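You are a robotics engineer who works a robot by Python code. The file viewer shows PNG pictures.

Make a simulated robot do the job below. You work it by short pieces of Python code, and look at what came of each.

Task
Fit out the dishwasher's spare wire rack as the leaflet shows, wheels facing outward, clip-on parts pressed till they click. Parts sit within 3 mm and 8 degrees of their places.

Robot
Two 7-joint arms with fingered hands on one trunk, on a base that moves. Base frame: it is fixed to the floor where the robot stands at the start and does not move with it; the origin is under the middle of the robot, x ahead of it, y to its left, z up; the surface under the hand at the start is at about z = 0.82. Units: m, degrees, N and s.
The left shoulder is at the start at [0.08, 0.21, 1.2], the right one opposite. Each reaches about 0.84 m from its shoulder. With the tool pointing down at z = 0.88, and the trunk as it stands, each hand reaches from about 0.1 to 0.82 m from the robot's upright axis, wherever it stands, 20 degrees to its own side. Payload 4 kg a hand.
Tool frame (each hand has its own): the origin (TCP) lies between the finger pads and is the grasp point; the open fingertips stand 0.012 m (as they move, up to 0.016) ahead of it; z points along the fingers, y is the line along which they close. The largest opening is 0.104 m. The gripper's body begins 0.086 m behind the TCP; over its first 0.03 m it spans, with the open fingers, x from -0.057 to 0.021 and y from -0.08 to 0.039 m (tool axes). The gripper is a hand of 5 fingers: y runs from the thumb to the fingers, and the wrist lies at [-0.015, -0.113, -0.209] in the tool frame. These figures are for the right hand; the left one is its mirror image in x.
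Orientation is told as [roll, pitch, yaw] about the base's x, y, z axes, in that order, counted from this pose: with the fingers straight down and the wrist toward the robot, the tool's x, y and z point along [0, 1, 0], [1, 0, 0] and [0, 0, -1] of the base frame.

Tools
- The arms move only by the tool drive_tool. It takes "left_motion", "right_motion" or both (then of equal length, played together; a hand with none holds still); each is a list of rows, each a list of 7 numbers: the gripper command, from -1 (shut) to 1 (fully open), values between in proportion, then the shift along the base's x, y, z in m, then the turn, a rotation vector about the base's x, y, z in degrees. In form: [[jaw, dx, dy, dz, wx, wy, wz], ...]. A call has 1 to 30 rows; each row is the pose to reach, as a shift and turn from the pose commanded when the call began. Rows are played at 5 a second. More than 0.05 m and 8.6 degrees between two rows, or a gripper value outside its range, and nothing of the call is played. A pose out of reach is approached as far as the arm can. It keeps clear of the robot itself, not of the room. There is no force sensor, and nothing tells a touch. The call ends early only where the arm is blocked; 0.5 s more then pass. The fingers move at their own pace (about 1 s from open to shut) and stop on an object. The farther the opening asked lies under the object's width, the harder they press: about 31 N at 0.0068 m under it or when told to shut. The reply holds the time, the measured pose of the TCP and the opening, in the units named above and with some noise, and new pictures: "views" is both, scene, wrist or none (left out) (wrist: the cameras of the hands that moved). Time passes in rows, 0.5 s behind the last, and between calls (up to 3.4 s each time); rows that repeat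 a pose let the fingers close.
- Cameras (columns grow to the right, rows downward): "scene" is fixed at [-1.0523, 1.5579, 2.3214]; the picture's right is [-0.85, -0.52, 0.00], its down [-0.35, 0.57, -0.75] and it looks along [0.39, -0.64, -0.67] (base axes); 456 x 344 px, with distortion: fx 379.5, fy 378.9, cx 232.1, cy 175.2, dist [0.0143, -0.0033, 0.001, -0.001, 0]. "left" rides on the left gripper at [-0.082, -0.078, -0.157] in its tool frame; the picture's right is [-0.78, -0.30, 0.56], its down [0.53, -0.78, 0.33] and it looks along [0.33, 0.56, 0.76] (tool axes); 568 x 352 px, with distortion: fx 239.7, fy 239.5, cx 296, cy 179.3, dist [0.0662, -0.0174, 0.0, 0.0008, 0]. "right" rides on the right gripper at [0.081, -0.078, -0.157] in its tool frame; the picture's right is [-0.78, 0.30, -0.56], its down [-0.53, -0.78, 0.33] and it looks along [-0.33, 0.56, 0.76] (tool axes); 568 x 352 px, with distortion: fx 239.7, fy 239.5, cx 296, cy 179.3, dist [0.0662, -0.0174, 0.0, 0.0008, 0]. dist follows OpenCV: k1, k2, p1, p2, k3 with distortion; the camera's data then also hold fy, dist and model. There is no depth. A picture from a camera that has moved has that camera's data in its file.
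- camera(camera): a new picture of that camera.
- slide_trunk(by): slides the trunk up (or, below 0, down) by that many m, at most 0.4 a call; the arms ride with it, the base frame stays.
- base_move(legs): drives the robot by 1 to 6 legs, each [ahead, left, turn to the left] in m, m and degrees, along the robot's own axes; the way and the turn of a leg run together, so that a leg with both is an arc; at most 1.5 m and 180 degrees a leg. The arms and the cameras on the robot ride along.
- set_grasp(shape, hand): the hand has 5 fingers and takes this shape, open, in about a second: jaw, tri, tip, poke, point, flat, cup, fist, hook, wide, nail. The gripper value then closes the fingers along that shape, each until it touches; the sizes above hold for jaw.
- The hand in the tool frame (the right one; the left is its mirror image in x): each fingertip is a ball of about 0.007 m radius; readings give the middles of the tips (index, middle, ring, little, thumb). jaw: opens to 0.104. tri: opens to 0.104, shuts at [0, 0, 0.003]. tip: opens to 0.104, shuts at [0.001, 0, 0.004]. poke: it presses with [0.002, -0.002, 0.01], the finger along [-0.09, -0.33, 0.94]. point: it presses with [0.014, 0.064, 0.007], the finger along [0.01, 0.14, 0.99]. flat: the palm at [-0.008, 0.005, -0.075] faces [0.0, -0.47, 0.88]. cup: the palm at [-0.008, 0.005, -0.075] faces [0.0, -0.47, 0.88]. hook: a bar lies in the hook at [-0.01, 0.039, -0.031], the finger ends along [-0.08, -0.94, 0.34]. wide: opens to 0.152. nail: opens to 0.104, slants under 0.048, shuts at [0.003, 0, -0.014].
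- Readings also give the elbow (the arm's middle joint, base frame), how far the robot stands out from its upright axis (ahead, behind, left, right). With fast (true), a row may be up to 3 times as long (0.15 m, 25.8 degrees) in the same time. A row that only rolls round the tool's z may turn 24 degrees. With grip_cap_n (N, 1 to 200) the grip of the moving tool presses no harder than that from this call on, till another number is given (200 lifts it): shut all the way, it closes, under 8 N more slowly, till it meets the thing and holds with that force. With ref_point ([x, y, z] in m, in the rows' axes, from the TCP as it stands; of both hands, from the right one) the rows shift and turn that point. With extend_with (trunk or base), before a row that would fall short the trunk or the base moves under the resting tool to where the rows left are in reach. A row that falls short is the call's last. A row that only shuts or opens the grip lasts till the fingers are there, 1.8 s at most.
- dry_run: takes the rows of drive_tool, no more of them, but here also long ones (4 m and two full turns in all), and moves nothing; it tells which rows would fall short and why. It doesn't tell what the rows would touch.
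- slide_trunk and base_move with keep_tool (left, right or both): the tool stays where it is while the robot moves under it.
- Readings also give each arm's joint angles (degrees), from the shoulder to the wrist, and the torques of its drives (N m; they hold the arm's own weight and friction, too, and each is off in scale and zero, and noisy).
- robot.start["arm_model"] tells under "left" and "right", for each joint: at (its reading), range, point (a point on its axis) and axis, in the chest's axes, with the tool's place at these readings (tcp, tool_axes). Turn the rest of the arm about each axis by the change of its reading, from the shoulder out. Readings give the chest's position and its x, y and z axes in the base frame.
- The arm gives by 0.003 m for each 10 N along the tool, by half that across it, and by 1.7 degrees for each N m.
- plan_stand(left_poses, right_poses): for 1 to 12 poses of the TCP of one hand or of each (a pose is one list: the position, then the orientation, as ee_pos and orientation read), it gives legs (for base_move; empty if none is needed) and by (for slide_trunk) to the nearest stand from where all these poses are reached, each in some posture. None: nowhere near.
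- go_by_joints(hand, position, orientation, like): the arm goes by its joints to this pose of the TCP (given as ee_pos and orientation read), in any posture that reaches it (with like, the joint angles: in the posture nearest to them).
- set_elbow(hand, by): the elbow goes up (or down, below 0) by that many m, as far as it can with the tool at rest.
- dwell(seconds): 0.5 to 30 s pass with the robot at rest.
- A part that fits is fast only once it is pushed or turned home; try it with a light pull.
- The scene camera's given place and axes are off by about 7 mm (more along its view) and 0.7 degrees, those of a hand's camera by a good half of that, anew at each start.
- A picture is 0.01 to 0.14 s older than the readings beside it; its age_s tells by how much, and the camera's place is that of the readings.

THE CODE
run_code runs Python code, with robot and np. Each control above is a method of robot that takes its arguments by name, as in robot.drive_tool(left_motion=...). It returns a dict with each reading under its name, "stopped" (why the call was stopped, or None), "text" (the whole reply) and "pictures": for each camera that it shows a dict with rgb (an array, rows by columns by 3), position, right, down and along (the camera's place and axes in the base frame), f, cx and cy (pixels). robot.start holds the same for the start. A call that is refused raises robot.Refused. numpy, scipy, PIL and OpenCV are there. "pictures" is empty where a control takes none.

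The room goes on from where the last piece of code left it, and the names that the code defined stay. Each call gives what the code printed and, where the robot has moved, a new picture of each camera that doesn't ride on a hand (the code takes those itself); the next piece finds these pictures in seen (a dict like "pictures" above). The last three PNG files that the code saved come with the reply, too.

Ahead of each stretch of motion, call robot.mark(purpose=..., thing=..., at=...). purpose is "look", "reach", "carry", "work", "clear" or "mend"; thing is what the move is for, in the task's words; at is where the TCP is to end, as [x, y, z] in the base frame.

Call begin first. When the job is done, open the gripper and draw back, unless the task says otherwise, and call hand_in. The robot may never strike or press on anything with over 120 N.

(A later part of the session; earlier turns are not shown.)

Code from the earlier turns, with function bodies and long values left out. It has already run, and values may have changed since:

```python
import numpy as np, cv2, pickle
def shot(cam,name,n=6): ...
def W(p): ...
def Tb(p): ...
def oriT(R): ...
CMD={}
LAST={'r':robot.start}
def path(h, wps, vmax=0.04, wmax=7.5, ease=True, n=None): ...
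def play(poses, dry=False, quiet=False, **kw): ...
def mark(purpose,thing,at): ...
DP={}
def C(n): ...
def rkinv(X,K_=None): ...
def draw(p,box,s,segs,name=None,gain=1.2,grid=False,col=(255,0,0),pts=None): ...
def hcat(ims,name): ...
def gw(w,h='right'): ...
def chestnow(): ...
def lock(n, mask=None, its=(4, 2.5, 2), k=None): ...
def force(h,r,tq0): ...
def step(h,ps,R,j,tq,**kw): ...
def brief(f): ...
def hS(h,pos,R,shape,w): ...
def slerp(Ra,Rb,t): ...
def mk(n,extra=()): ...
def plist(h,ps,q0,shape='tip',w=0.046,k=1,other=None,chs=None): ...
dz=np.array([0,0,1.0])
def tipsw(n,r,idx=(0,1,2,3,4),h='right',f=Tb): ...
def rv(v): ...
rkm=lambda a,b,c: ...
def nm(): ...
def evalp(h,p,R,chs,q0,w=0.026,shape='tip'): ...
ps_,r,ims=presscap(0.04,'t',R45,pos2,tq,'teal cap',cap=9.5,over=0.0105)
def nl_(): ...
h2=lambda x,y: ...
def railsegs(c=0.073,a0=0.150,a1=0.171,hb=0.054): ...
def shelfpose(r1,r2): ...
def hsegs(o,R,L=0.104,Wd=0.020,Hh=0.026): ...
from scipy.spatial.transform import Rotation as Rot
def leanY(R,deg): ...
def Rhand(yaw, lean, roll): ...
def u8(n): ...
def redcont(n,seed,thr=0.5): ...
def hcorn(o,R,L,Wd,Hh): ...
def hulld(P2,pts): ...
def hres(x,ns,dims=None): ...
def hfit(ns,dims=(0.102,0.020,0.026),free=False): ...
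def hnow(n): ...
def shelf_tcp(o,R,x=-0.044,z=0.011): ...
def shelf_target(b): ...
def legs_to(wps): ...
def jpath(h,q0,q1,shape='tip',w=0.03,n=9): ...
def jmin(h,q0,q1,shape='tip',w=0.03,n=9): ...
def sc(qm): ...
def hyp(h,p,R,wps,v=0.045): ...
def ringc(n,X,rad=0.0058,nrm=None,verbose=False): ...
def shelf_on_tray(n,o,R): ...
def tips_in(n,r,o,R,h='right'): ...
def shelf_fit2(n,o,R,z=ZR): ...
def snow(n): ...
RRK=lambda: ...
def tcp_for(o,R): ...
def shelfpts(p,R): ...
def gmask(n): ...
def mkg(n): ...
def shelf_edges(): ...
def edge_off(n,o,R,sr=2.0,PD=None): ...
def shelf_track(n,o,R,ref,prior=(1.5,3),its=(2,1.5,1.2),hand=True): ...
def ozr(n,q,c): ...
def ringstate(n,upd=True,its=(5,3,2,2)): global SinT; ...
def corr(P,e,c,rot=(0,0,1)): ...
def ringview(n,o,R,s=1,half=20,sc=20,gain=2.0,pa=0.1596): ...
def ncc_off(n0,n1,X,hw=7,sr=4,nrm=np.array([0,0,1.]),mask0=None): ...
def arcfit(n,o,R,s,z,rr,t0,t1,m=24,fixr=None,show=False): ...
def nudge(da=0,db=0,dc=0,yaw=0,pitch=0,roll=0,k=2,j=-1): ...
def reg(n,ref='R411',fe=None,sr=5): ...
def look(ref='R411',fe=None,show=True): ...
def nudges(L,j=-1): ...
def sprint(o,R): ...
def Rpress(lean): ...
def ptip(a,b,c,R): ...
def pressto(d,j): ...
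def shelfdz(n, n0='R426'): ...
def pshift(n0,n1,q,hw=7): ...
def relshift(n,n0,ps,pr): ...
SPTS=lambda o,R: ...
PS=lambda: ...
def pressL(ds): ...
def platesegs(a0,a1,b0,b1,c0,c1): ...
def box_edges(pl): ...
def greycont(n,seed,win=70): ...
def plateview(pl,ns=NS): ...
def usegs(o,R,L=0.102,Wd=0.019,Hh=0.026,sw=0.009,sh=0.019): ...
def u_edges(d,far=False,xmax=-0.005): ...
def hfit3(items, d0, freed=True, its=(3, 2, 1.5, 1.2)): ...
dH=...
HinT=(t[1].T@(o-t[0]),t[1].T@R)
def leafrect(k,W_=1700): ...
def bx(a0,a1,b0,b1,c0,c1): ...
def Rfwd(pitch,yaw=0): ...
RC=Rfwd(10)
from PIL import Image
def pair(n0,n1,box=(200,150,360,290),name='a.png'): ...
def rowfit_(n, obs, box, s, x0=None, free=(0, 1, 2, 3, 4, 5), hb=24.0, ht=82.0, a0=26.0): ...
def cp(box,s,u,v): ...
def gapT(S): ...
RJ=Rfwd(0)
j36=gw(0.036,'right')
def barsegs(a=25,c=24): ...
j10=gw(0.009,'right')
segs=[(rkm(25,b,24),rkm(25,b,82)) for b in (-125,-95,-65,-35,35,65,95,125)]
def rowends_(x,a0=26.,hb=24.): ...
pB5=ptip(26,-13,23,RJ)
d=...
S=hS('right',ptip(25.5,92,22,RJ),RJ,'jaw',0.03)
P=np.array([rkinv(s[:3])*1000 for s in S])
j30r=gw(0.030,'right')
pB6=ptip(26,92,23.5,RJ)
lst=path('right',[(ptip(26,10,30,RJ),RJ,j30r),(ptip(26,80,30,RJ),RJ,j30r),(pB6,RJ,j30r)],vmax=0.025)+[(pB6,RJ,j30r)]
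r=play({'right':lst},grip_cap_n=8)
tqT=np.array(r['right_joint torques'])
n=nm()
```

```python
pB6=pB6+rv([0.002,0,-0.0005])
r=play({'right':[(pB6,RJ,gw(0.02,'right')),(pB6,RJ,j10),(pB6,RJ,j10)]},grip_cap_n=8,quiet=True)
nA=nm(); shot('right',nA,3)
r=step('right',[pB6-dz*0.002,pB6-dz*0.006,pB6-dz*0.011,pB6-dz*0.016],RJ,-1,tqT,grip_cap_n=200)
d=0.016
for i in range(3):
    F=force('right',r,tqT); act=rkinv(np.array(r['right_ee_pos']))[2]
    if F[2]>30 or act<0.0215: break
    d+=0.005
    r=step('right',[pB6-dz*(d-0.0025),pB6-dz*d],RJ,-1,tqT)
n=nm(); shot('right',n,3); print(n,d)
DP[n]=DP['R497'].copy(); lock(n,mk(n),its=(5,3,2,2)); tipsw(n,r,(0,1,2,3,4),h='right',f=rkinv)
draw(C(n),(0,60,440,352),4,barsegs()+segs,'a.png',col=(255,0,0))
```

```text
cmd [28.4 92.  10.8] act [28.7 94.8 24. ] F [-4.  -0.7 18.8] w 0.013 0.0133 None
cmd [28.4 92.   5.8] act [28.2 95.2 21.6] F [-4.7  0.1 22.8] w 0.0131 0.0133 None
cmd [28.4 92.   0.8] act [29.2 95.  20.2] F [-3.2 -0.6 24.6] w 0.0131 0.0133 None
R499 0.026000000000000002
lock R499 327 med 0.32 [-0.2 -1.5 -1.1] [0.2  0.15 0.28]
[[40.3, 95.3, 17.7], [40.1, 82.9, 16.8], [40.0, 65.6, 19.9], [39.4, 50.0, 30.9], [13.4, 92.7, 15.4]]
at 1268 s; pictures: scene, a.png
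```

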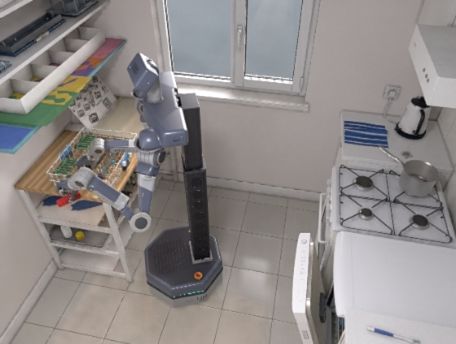

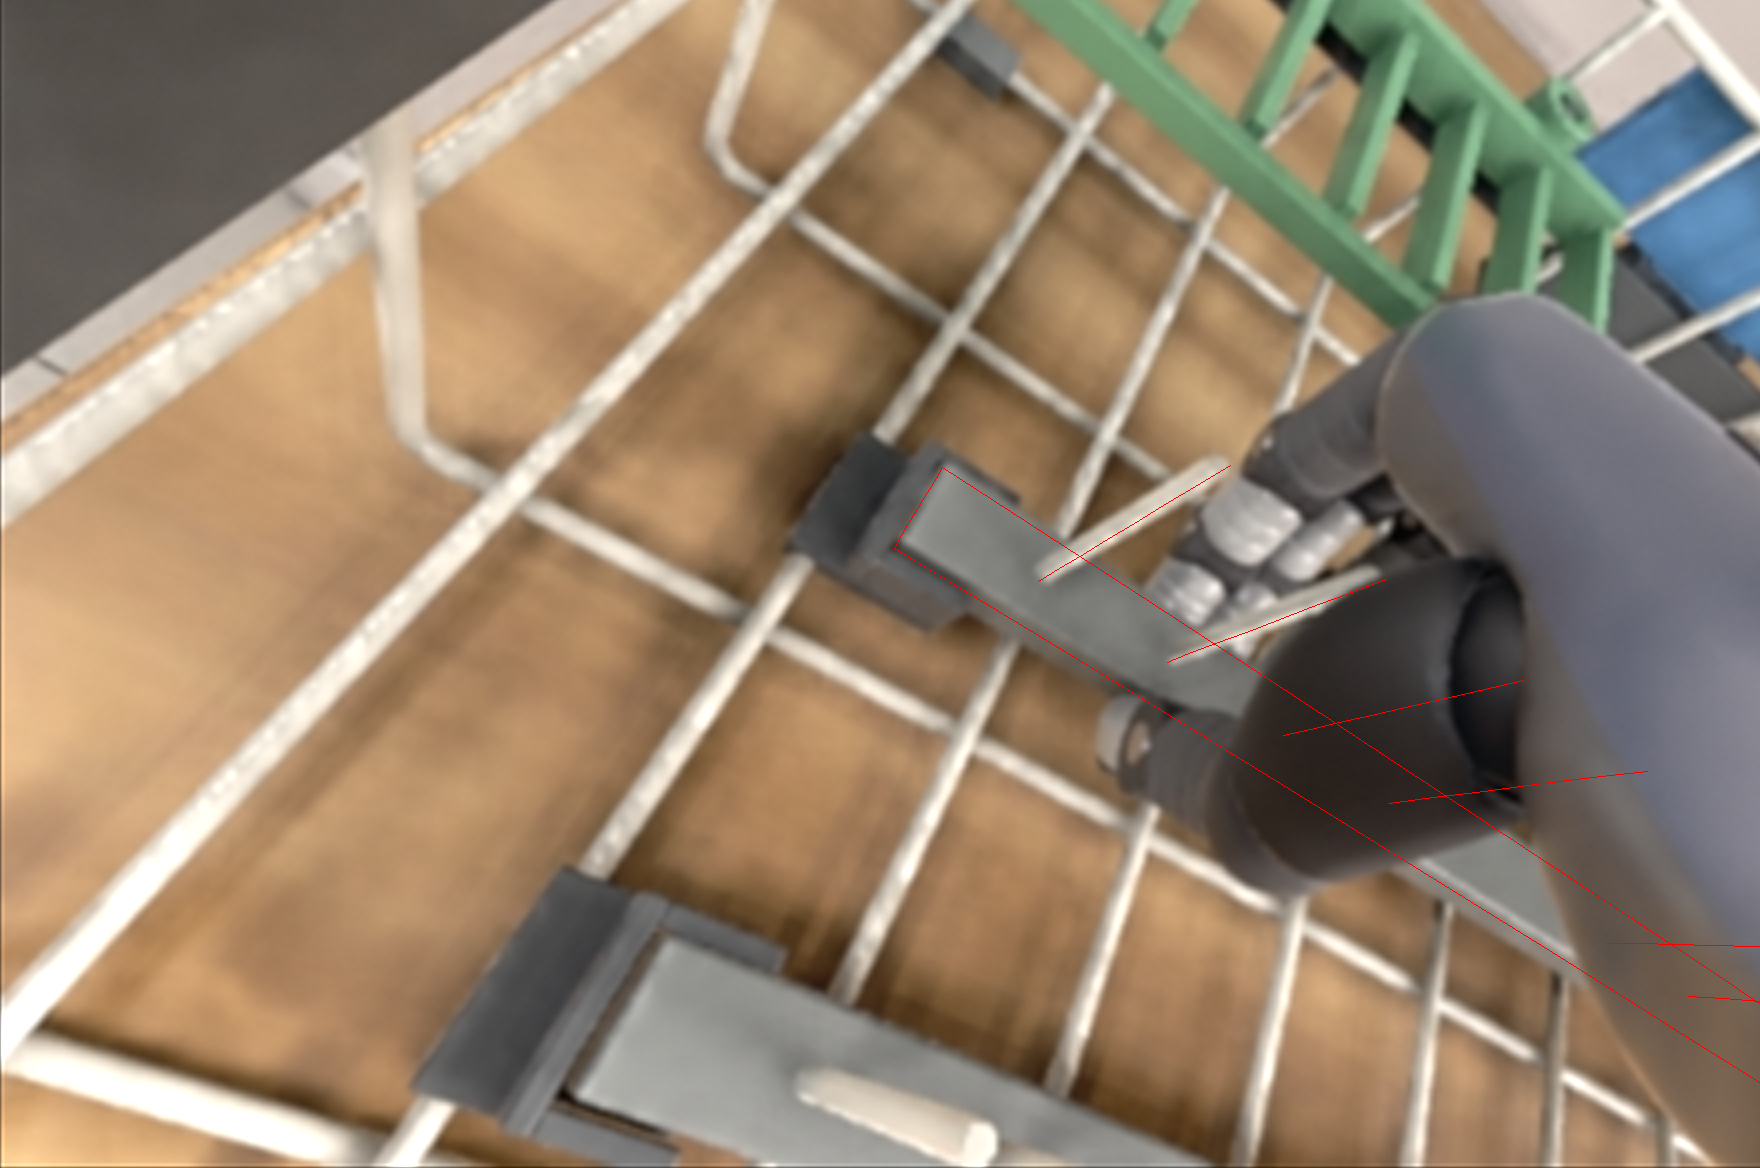

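```python
pN=pB6-dz*0.007+rv([-0.001,0.001,0])
mark('work','tine row (light pull)',pN+dz*0.003)
r=play({'right':[(pB6-dz*0.019,RJ,-1),(pB6-dz*0.013,RJ,-1),(pN-dz*0.002,RJ,-1)]},quiet=True)
r=step('right',[pN-dz*0.001,pN-dz*0.001],RJ,j10,tqT,grip_cap_n=4)
nA=nm(); shot('right',nA,3); DP[nA]=DP['R499'].copy()
RPT=[rkm(25,125,24),rkm(25,125,80)]
RP3=[rkm(12,160,14),rkm(-54.5,150,24),rkm(0,160,8)]
for d in (0.002,0.0045):
    r=step('right',[pN+dz*d],RJ,j10,tqT)
    n=nm(); shot('right',n,3); print(n)
    relshift(n,nA,RPT,RP3)
    if force('right',r,tqT)[2]<-3.5: break
pair(nA,n,box=(170,140,330,280))
```

```text
cmd [27.4 93.  18.8] act [27.2 94.8 21.5] F [2.1 0.  3.9] w 0.0128 0.0126 None
cmd [27.4 93.  21.8] act [27.  94.4 22. ] F [ 2.8 -0.6  0.9] w 0.0136 0.0126 None
R501
   shelf [[-0.2, 0.1], [0.2, -0.3]] rack [[0.2, -0.2], [-0.1, 0.2], [0.2, -0.1]]
cmd [27.4 93.  24.3] act [26.5 92.9 22.7] F [ 0.8  0.4 -0.1] w 0.0127 0.0126 None
R502
   shelf [[-0.1, -0.4], [0.4, -0.6]] rack [[-0.3, -0.2], [0.9, -3.9], [-0.3, -0.4]]
at 1271 s; pictures: scene, a.png
```

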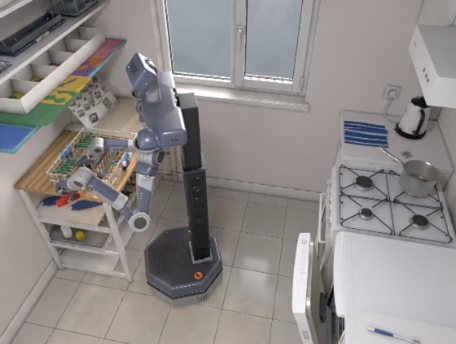

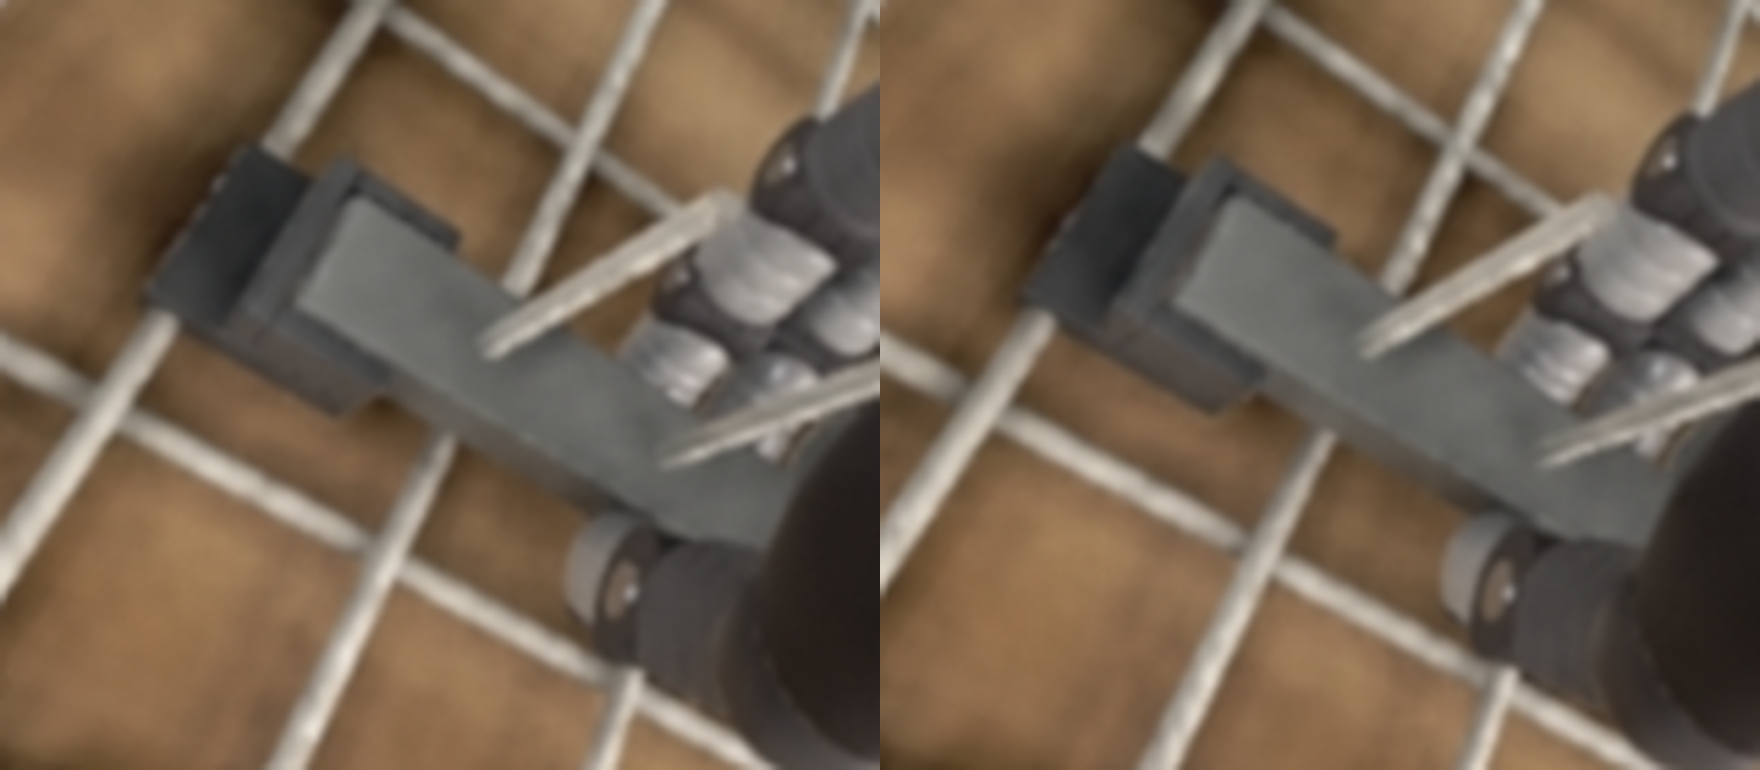

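```python
for d in (0.0065,0.0085):
    r=step('right',[pN+dz*d],RJ,j10,tqT)
    n=nm(); shot('right',n,3); print(n)
    relshift(n,nA,RPT,RP3)
    if force('right',r,tqT)[2]<-3.2: break
pair(nA,n,box=(170,140,330,280))
```

```text
cmd [27.4 93.  26.3] act [26.5 94.  24.6] F [ 1.6 -0.2 -0.9] w 0.0126 0.0126 None
R503
   shelf [[-0.2, -0.1], [0.5, -0.4]] rack [[-0.7, 0.6], [1.0, -3.9], [-0.9, 0.6]]
cmd [27.4 93.  28.3] act [26.1 95.  27. ] F [ 0.9  0.3 -0.5] w 0.0126 0.0124 None
R504
   shelf [[-0.1, 0.0], [0.6, -0.3]] rack [[-2.5, 1.6], [-0.4, -4.7], [-2.2, 1.1]]
at 1272 s; pictures: scene, a.png
```

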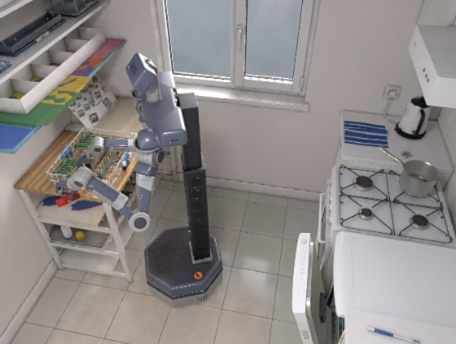

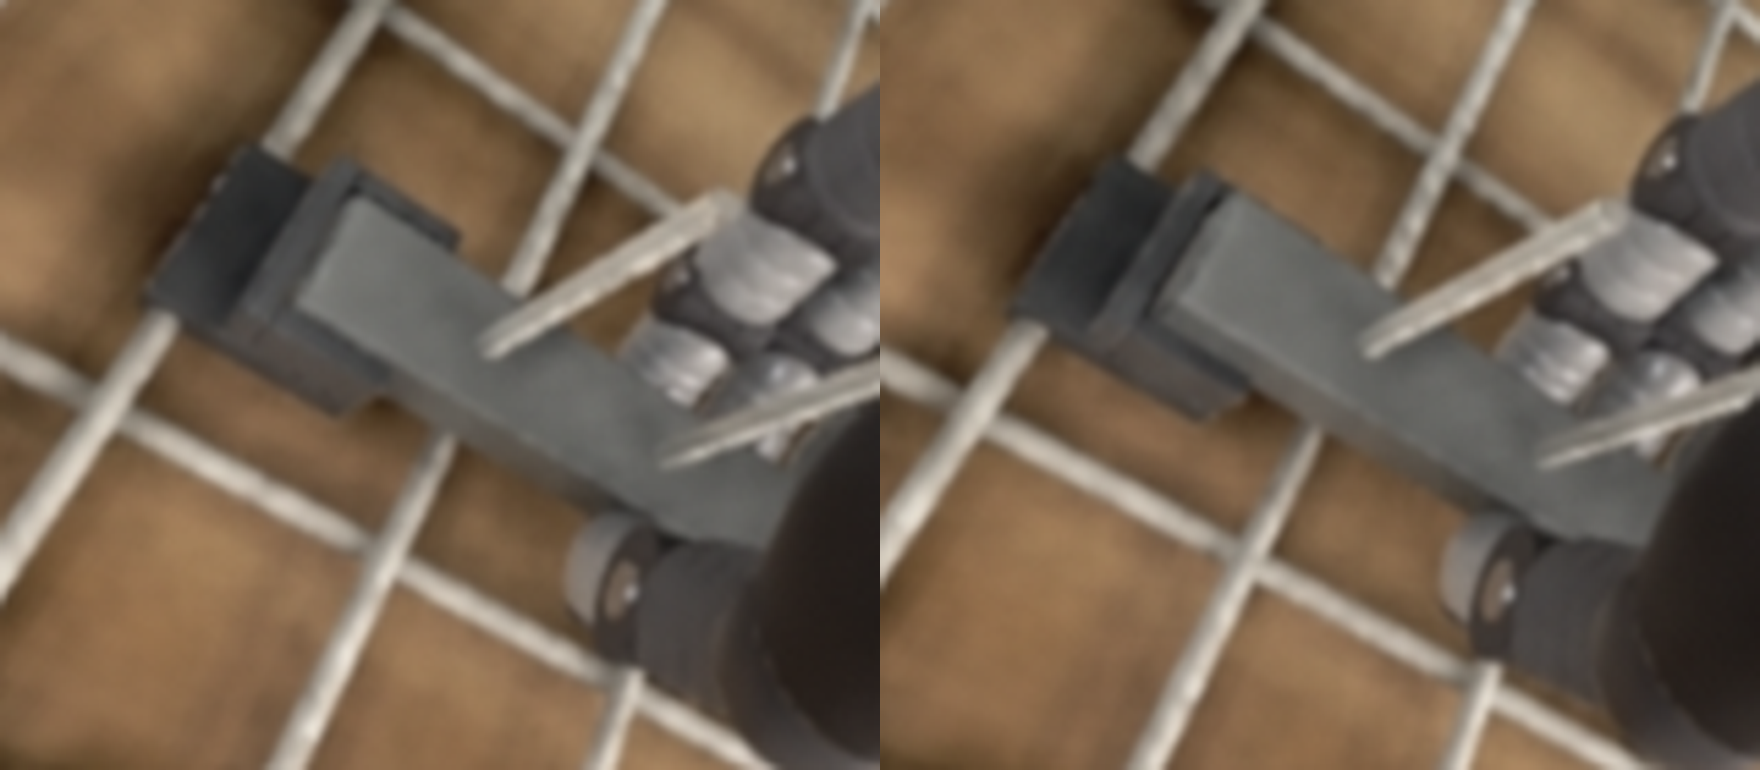

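```python
mark('carry','tine row',pN)
r=step('right',[pN+dz*0.004,pN,pN-dz*0.003],RJ,j10,tqT)
pW=ptip(15,10,125,RC)
mark('clear','tine row',pW)
r=play({'right':[(pN-dz*0.001+rv([-0.001,0,0]),RJ,j36),(pN+dz*0.002+rv([-0.0015,0,0]),RJ,j36),(pN+dz*0.004+rv([-0.0015,0,0]),RJ,j36)]},quiet=True)
print(r['right_grip_width'])
nC=nm(); shot('right',nC,3)
lst=path('right',[(ptip(25,90,60,RJ),RJ,j36),(ptip(24,75,100,RJ),RJ,j36),(pW,RC,j36)],vmax=0.03)
print([gapT(hS('right',p,R,'jaw',0.034))[0] for p,R,j in lst])
r=play({'right':lst})
n=nm(); shot('right',n,3); print(nC,n)
DP[n]=DP['R483'].copy(); lock(n,mk(n),its=(5,3,2,2))
segs2=segs+[(rkm(-55,b,24),rkm(-55,b,82)) for b in (-125,-95,-65,-35,35,65,95,125)]
draw(C(n),(0,60,440,352),4,barsegs()+barsegs(-55)+segs2,'a.png',col=(255,0,0))
```

```text
cmd [27.4 93.  16.8] act [28.6 93.9 21.3] F [1.2 0.2 6.9] w 0.0127 0.0124 None
0.032
[np.float64(14.9), np.float64(15.0), np.float64(15.2), np.float64(24.0), np.float64(29.9), np.float64(38.8), np.float64(46.2)]
t 1276.1 stopped None base [0.0034, 0.4464, 43.9] chest [0.0041, 0.4493, 1.2874]
  right uvz [0.678  0.3088 0.9491] ori [ 0.  -9.9  1.9] err [-2.2 -2.  -0.1] [-0.   0.1  0.2] w 0.037 elb [0.269 0.256 0.99 ] 
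    q [11.5, -4.7, 6.0, 119.7, -3.8, -68.2, 5.5] tq [0.83, 5.27, -0.61, 3.87, -0.22, 0.57, 0.17]
R505 R506
lock R506 365 med 0.13 [-0.8 -0.8 -0.5] [ 0.05 -0.03  0.04]
at 1276 s; pictures: scene, a.png
```

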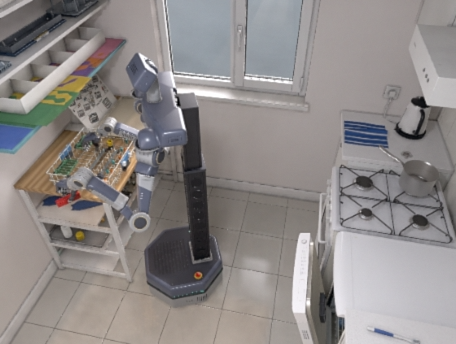

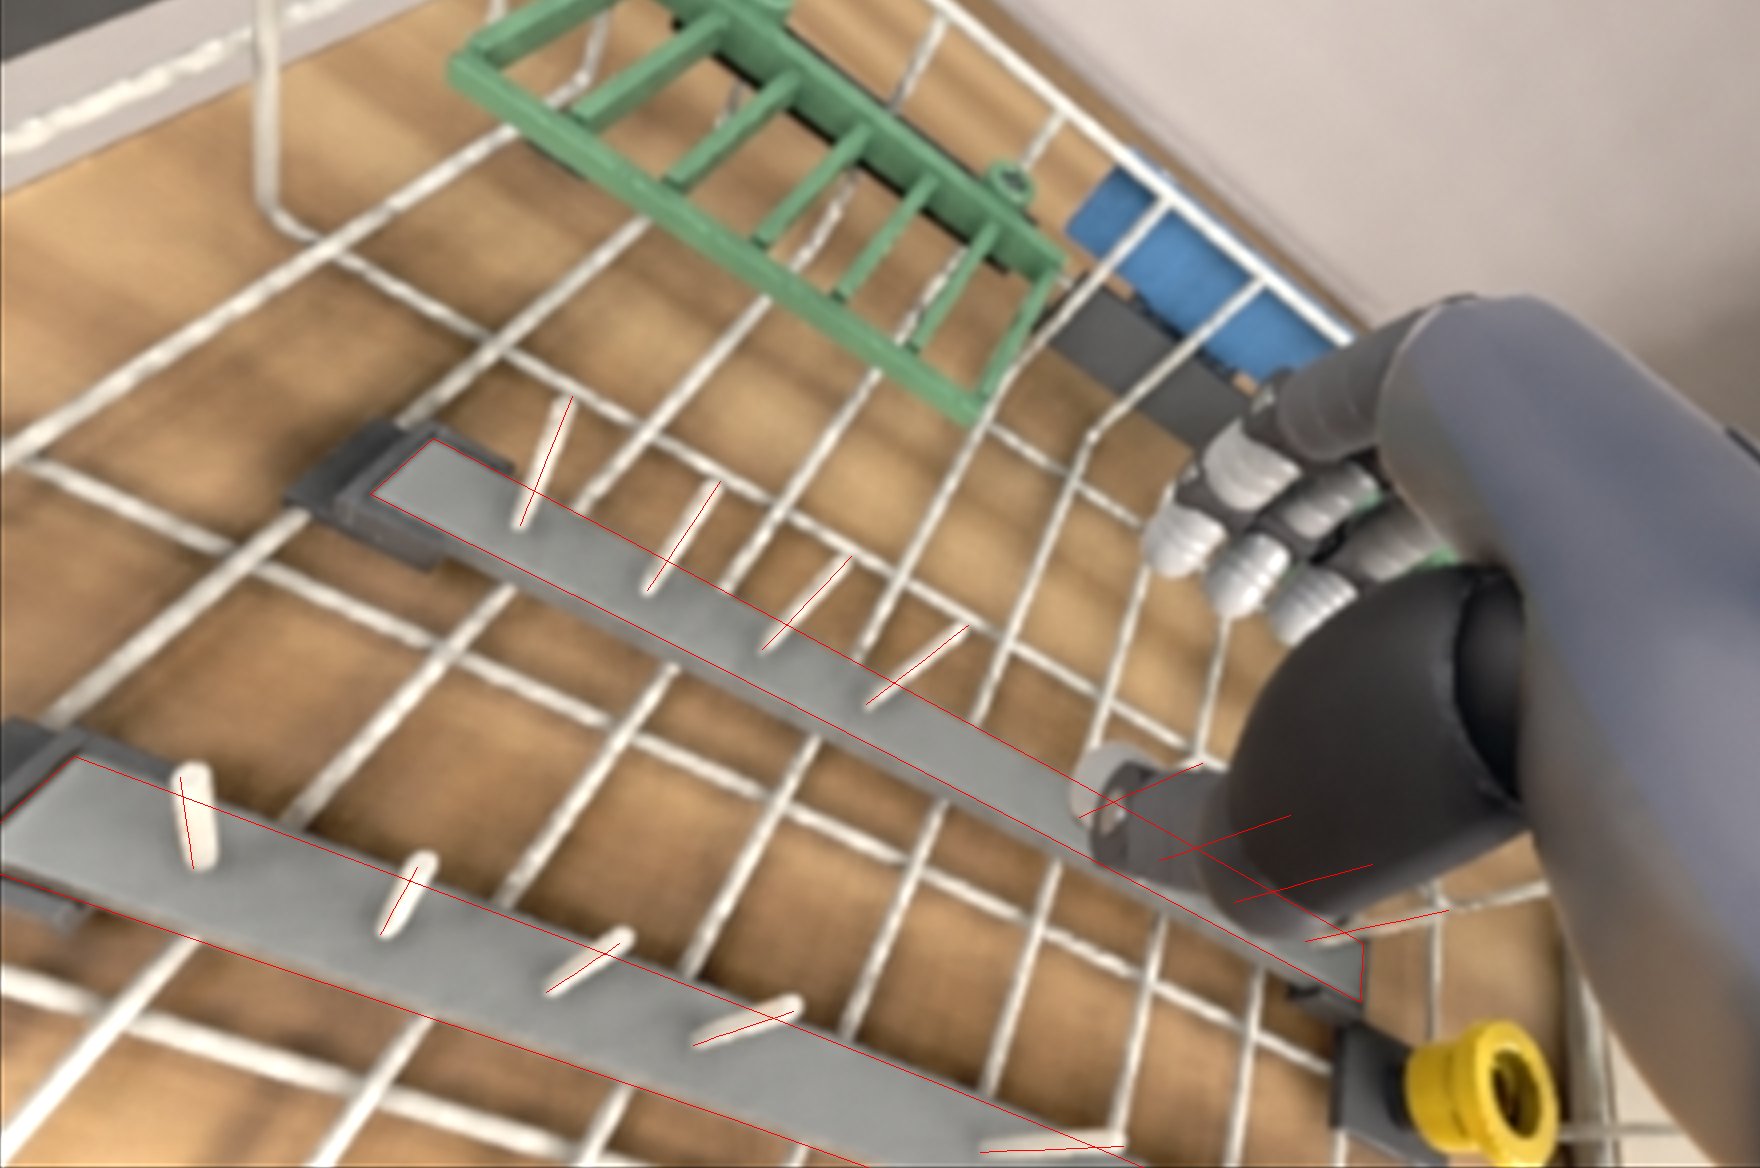

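```python
nL=nl_(); shot('left',nL,3); print(nL)
print(type(HinT), HinT if not isinstance(HinT,tuple) else [np.round(x,4) for x in HinT]); print(dH)
brief(hnow)
o,Rh=hnow(nL)
draw(C(nL),(130,60,568,352),4,usegs(o,Rh,*(np.array(dH)/1000)),'a.png',col=(0,255,0))
```

```text
L246
<class 'tuple'> [array([-0.0066, -0.0021,  0.02  ]), array([[ 0.9496,  0.0124,  0.3132],
       [-0.0023, -0.9989,  0.0463],
       [ 0.3135, -0.0447, -0.9485]])]
[101.78655722  19.5243097   30.12299469   9.33598812  21.44374673]
hnow : tool n call1 =>t, t; 0 [] t 1 [] HinT 0 [] @ + t 1 [] HinT 1 [] @ build_tu RET
at 1276 s; pictures: a.png
```

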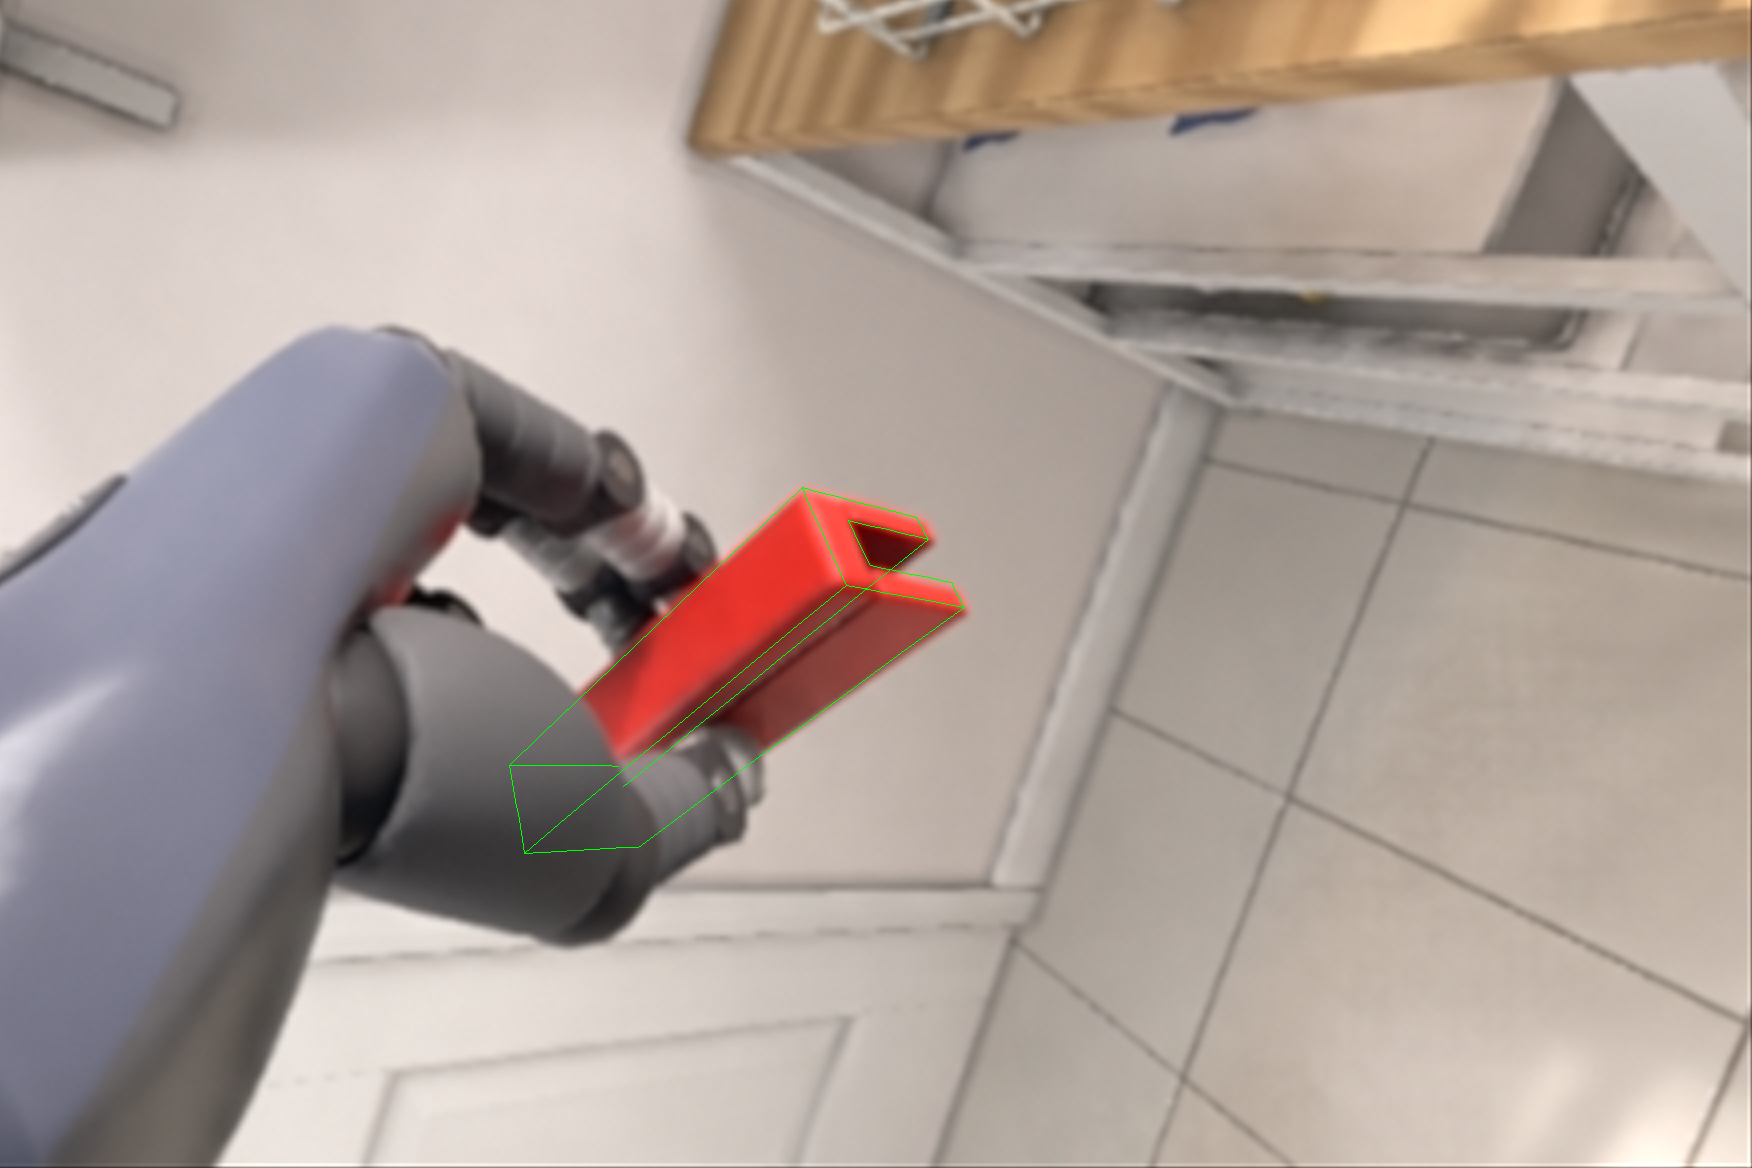

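```python
def htool(a,b,c,rot=(0,0,0)):
    Rh_=RRK()@Rot.from_rotvec(np.radians(rot)).as_matrix()
    Rt_=Rh_@HinT[1].T
    return rkm(a,b,c)-Rt_@HinT[0],Rt_
pHv,RHv=htool(-0.5,217.2,134)
print(oriT(RHv), np.round(Tb(pHv),3))
chs=chestnow(); qL=np.array(LAST['r']['left_joint angles']); print(qL)
p0_,R0h=CMD['left']
mid=W([0.625,0.60,1.02])
lstL=path('left',[(mid,slerp(R0h,RHv,0.7),-1),(pHv+dz*0.012,RHv,-1),(pHv,RHv,-1)],vmax=0.035)
print(len(lstL))
plist('left',[(p,R) for p,R,j in lstL]+[htool(-0.5,217.2,95)],qL,'tri',0.02,1,None,chs)
print(play({'left':lstL},dry=True))
```

```text
[ 18.3  -2.7 -88.5] [0.659 0.516 0.976]
[ 53.7  39.  -49.2 114.4  55.5 -88.5 -41.6]
11
0 [-135.  484.  252.] room 0.227 tab 0.334 rackH 0.270 wireH 129.300 rackA 0.370  e 0.000 [ 52.  39. -50. 113.  56. -87. -42.]
1 [-118.  455.  244.] room 0.213 tab 0.308 rackH 0.241 wireH 126.300 rackA 0.356  e 0.000 [ 47.  40. -52. 110.  56. -85. -44.]
2 [-102.  426.  235.] room 0.201 tab 0.283 rackH 0.212 wireH 125.900 rackA 0.340  e 0.000 [ 43.  41. -53. 107.  57. -83. -45.]
3 [-86. 397. 227.] room 0.190 tab 0.260 rackH 0.183 wireH 128.300 rackA 0.325  e 0.000 [ 38.  42. -54. 104.  58. -81. -47.]
4 [-70. 368. 219.] room 0.180 tab 0.238 rackH 0.155 wireH 133.300 rackA 0.309  e 0.000 [ 32.  44. -55.  99.  60. -79. -50.]
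5 [-54. 339. 211.] room 0.170 tab 0.217 rackH 0.127 wireH 140.600 rackA 0.294  e 0.000 [ 27.  46. -55.  94.  62. -77. -53.]
6 [-37. 310. 202.] room 0.160 tab 0.200 rackH 0.101 wireH 150.100 rackA 0.279  e 0.001 [ 21.  49. -55.  88.  64. -75. -56.]
7 [-25. 281. 192.] room 0.154 tab 0.183 rackH 0.076 wireH 157.400 rackA 0.264  e 0.001 [ 15.  51. -56.  82.  67. -73. -61.]
8 [-13. 251. 180.] room 0.141 tab 0.168 rackH 0.054 wireH 161.200 rackA 0.247  e 0.001 [  9.  53. -55.  76.  70. -72. -66.]
9 [ -2. 221. 169.] room 0.121 tab 0.157 rackH 0.042 wireH 158.300 rackA 0.229  e 0.001 [  3.  55. -55.  68.  73. -71. -72.]
10 [ -1. 216. 155.] room 0.123 tab 0.143 rackH 0.028 wireH 146.100 rackA 0.216  e 0.000 [  2.  54. -55.  66.  73. -70. -74.]
11 [ -1. 216. 116.] room 0.144 tab 0.104 rackH -0.007 wireH 109.300 rackA 0.181  e 0.000 [  1.  51. -56.  62.  73. -66. -78.]
every row is in reach
left fingertips at the last pose, as now bent (base frame): [[0.448, 0.691, 0.969], [0.463, 0.696, 0.976], [0.45, 0.715, 1.045], [0.458, 0.72, 1.054], [0.445, 0.721, 0.973]]
{'stopped': None, 'text': 'every row is in reach\nleft fingertips at the last pose, as now bent (base frame): [[0.448, 0.691, 0.969], [0.463, 0.696, 0.976], [0.45, 0.715, 1.045], [0.458, 0.72, 1.054], [0.445, 0.721, 0.973]]', 'every row is in reach': '', 'left fingertips at the last pose, as now bent (base frame)': [[0.448, 0.691, 0.969], [0.463, 0.696, 0.976], [0.45, 0.715, 1.045], [0.458, 0.72, 1.054], [0.445, 0.721, 0.973]], 'pictures': {}}
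at 1276 s; pictures: scene
```

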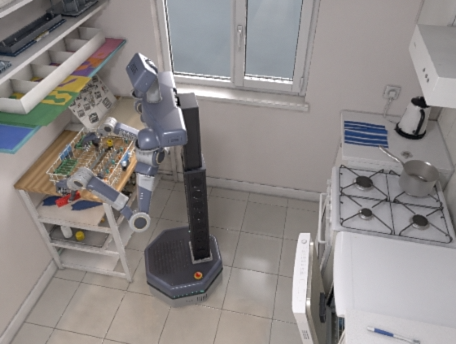

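```python
mark('carry','red handle',htool(-0.5,217.2,95)[0])
r=play({'left':lstL},grip_cap_n=14)
nL=nl_(); shot('left',nL,3); print(nL)
prevL=[k for k in DP if k.startswith('L')][-1]; print(prevL,DP[prevL])
DP[nL]=np.zeros(6)
lock(nL,mk(nL),its=(8,5,3,2,2))
o,Rh=hnow(nL)
print(np.round(rkinv(o)*1000,1), np.round(np.degrees(Rot.from_matrix(RRK().T@Rh).as_rotvec()),2))
ps_=platesegs() if callable(platesegs) else platesegs
im=draw(C(nL),(130,30,568,352),4,list(usegs(o,Rh,*(np.array(dH)/1000)))+list(ps_),'a.png',col=(0,255,0))
nR=nm(); shot('right',nR,3); Image.fromarray(u8(nR)).resize((1704,1056),Image.LANCZOS).save('b.png')
```

```text
t 1278.7 stopped None base [0.0034, 0.4464, 43.9] chest [0.0057, 0.4494, 1.287]
  left uvz [0.6612 0.514  0.9773] ori [ 18.1  -2.7 -88.6] err [ 2.3 -2.4  1.7] [-0.   0.2 -0.1] w 0.0124 elb [0.34  0.763 1.103] 
    q [1.5, 54.2, -54.7, 66.3, 72.7, -70.0, -73.4] tq [-2.18, 14.67, 4.2, 3.57, 0.58, 0.55, 0.01]
L247
L244 [ 0.12930222 -1.56418407 -0.2376424  -0.08314217  0.08268401  0.15733874]
lock L247 439 med 0.2 [-0.5 -2.1  0.3] [0.19 0.02 0.14]
[  1.3 214.1 135.4] [0.14 0.11 0.06]
Traceback (most recent call last):
  File "code835", line 9, in <module>
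    ps_=platesegs() if callable(platesegs) else platesegs
        ~~~~~~~~~^^
TypeError: platesegs() missing 6 required positional arguments: 'a0', 'a1', 'b0', 'b1', 'c0', and 'c1'
at 1279 s; pictures: scene
```

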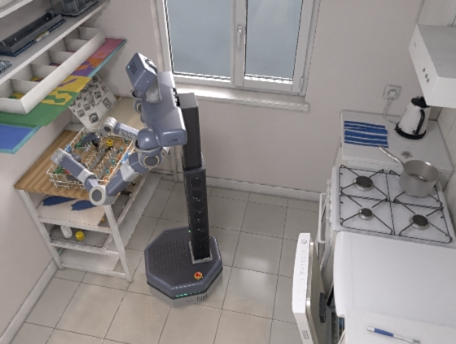

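```python
PL=(-55,55,213.7,220.6,83.6,116.2)
ps_=platesegs(*PL)
draw(C(nL),(200,100,480,300),6,list(usegs(o,Rh,*(np.array(dH)/1000)))+list(ps_),'a.png',col=(0,255,0))
nR=nm(); shot('right',nR,3); DP[nR]=DP['R506'].copy(); lock(nR,mk(nR),its=(3,2,2))
draw(C(nR),(0,0,200,130),8,list(usegs(o,Rh,*(np.array(dH)/1000)))+list(ps_),'b.png',col=(0,255,0))
```

```text
lock R507 351 med 0.13 [-0.5 -0.9 -0.7] [0.08 0.03 0.04]
at 1279 s; pictures: a.png, b.png
```

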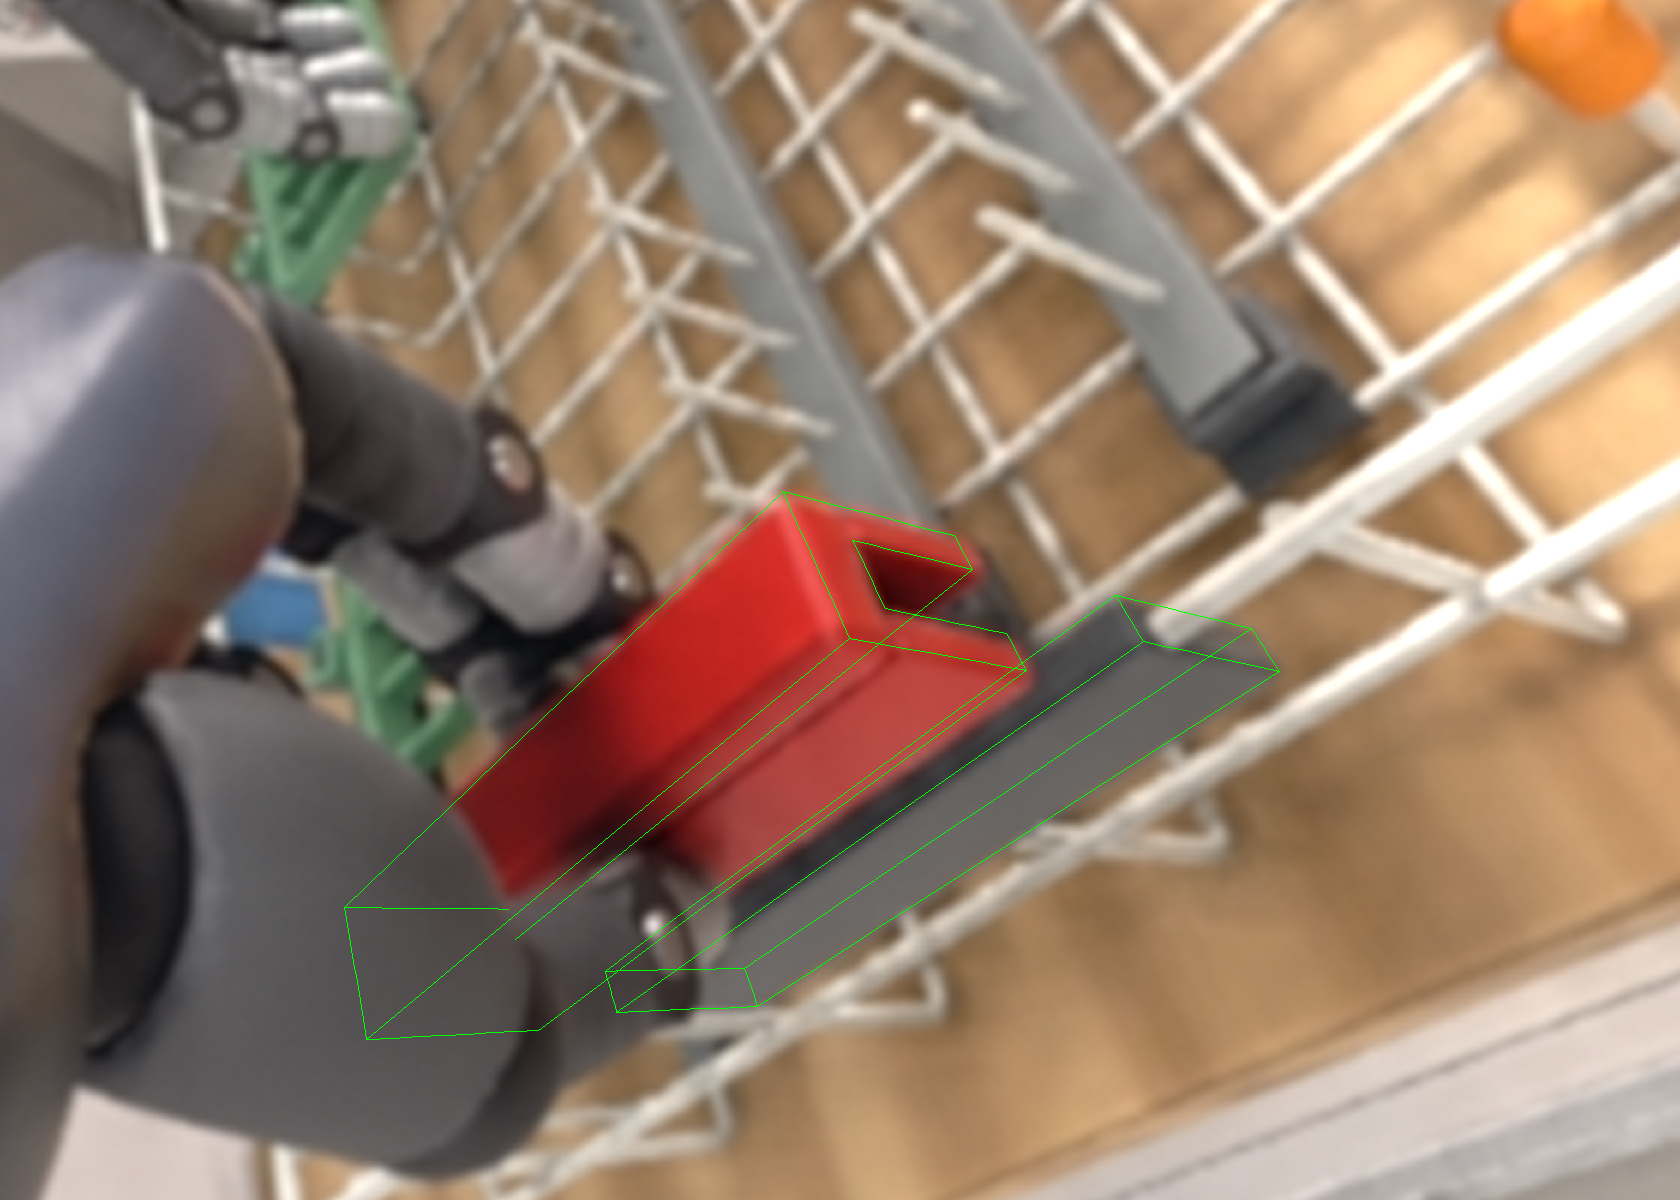

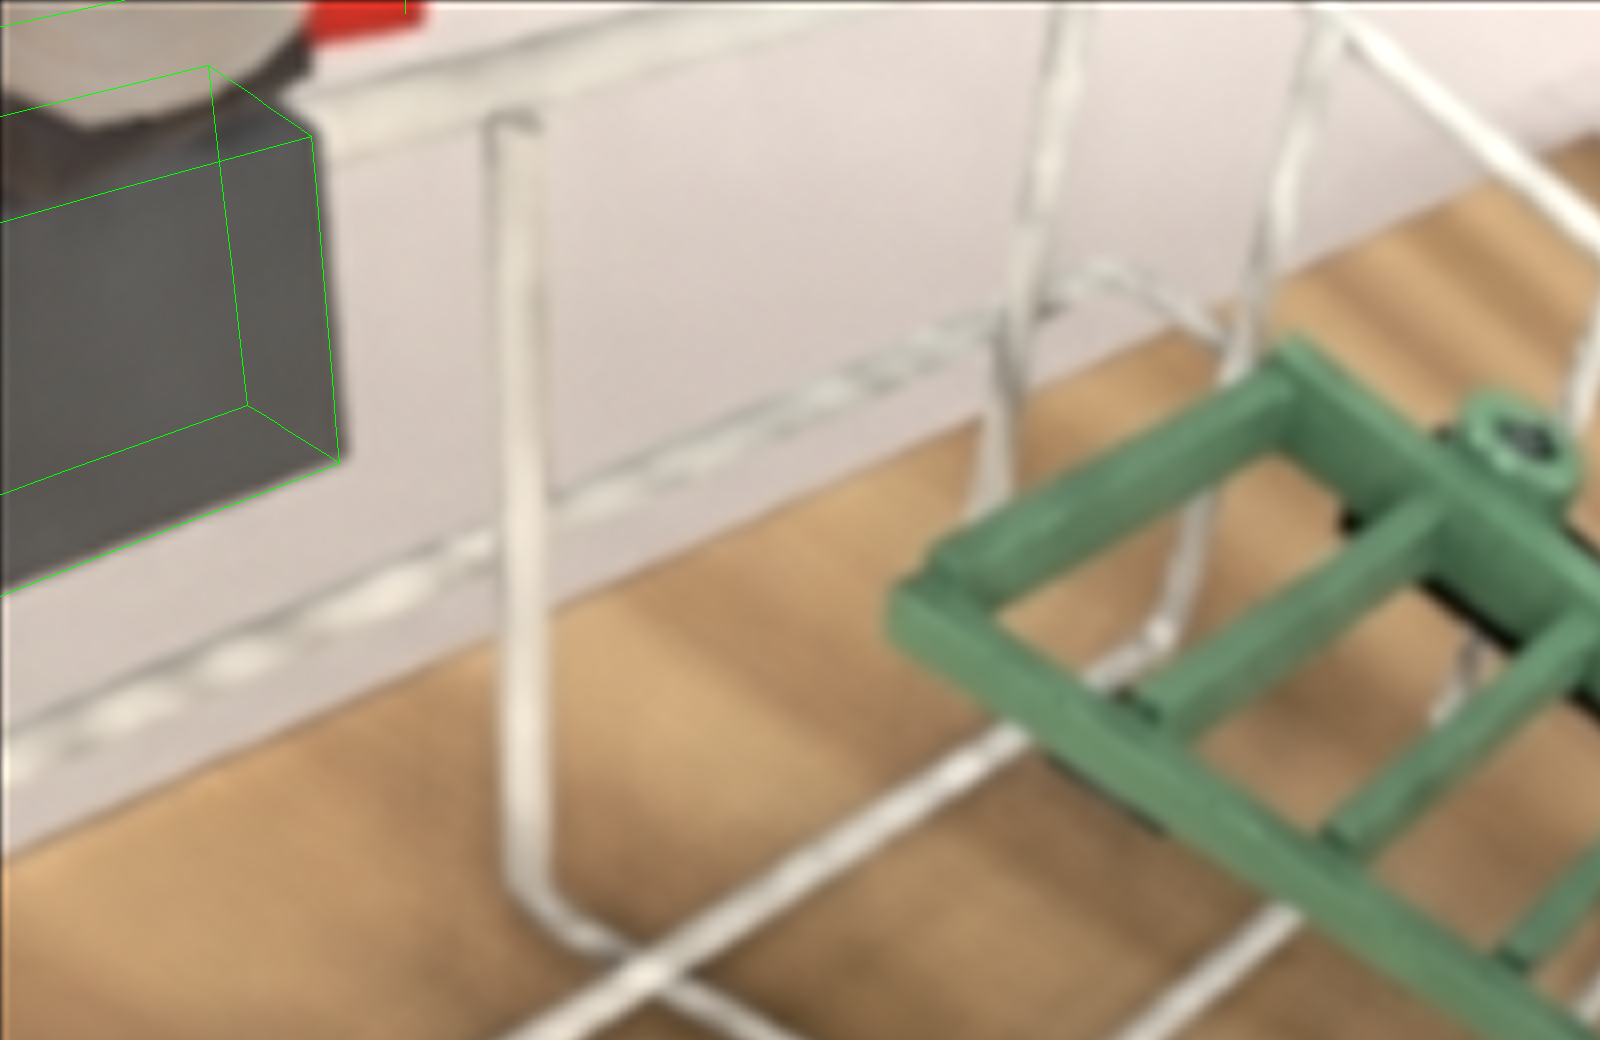

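```python
pH1=pHv+rv([-0.0016,0.0029,-0.0148])
r=play({'left':[(pHv+rv([-0.001,0.002,-0.007]),RHv,-1),(pH1,RHv,-1)]},grip_cap_n=14)
tqH=np.array(r['left_joint torques'])
nL0=nL; nL=nl_(); shot('left',nL,4); print(nL)
DP[nL]=DP[nL0].copy(); lock(nL,mk(nL),its=(5,3,2,2))
o,Rh=hnow(nL)
def hpr(o,Rh): print('handle',np.round(rkinv(o)*1000,1), np.round(np.degrees(Rot.from_matrix(RRK().T@Rh).as_rotvec()),2))
hpr(o,Rh)
brief(hfit3)
A=draw(C(nL),(310,165,430,245),7,list(usegs(o,Rh,*(np.array(dH)/1000)))+list(ps_),None,col=(0,255,0))
B=draw(C(nL),(310,165,430,245),7,[],None)
hcat([A,B]).save('a.png') if hasattr(hcat([A,B]),'save') else None
```

```text
t 1279.5 stopped None base [0.0034, 0.4464, 43.9] chest [0.0057, 0.4493, 1.287]
  left uvz [0.657  0.5176 0.9628] ori [ 18.1  -2.8 -88.6] err [-0.3 -1.6  2. ] [-0.1  0.2 -0.1] w 0.0127 elb [0.335 0.766 1.1  ] 
    q [2.7, 52.8, -56.3, 66.4, 72.9, -68.4, -74.5] tq [-2.07, 14.87, 4.08, 3.97, 0.54, 0.53, 0.09]
L248
lock L248 430 med 0.19 [ 0.1 -2.3 -0.2] [0.2  0.07 0.09]
handle [ -2.2 216.1 120.5] [0.12 0.09 0.09]
hfit3 : np zeros|self 6 len items call1 * 5 + call1 =>x; items build_tu <code object pose at 0x7f make_fun set_func =>pose; its get_iter for_iter =>sr; build_li =>E; enumerate items call1 get_iter for_iter unpack_s =>i, it; edge_off it 0 [] build_li pose i, x call2 list_ext sr list_app u_edges d0 x -5 None binary_s + it 3 [] call2 list_app call6 call0 unpack_s =>e, nr; =>off, ok; =>g; E append|self e, nr ok build_tu call1 jump_bac E d0 freed items pose build_tu <code object fr at 0x55a0 make_fun set_func =>fr; least_squares fr, x 'cauchy' 1.5 ('loss', 'f_scale') call4 =>s, s; x =>x; jump_bac enumerate items call1 get_iter for_iter unpack_s =>i, it; print it 0 [] int E i [] 2 [] sum|self call0 call1 x 6 i * 6 i * 6 + binary_s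 round|self 1 call1 call3 jump_bac print 'dims' d0 x -5 None binary_s + round|self 1 call1 'med %.2f' np median|self np abs|self s fun call1 call1 0.3 * % call3 range len items call1 call1 get_iter i swap build_li swap get_iter for_iter =>i; pose i, x call2 list_app jump_bac swap =>i; d0 x -5 None binary_s + build_tu RET swap swap =>i; reraise

Traceback (most recent call last):
  File "code837", line 12, in <module>
    hcat([A,B]).save('a.png') if hasattr(hcat([A,B]),'save') else None
                                         ~~~~^^^^^^^
TypeError: hcat() missing 1 required positional argument: 'name'
at 1279 s; pictures: scene
```

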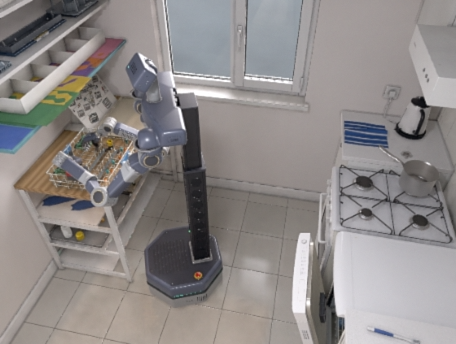

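```python
hcat([A,B],'a.png')
nR=nm(); shot('right',nR,4); DP[nR]=DP['R507'].copy(); lock(nR,mk(nR),its=(3,2,2))
A=draw(C(nR),(0,0,90,70),10,list(usegs(o,Rh,*(np.array(dH)/1000)))+list(ps_),None,col=(0,255,0))
B=draw(C(nR),(0,0,90,70),10,[],None)
hcat([A,B],'b.png')
```

```text
lock R508 352 med 0.14 [-0.5 -0.8 -1.1] [0.03 0.07 0.17]
at 1279 s; pictures: a.png, b.png
```

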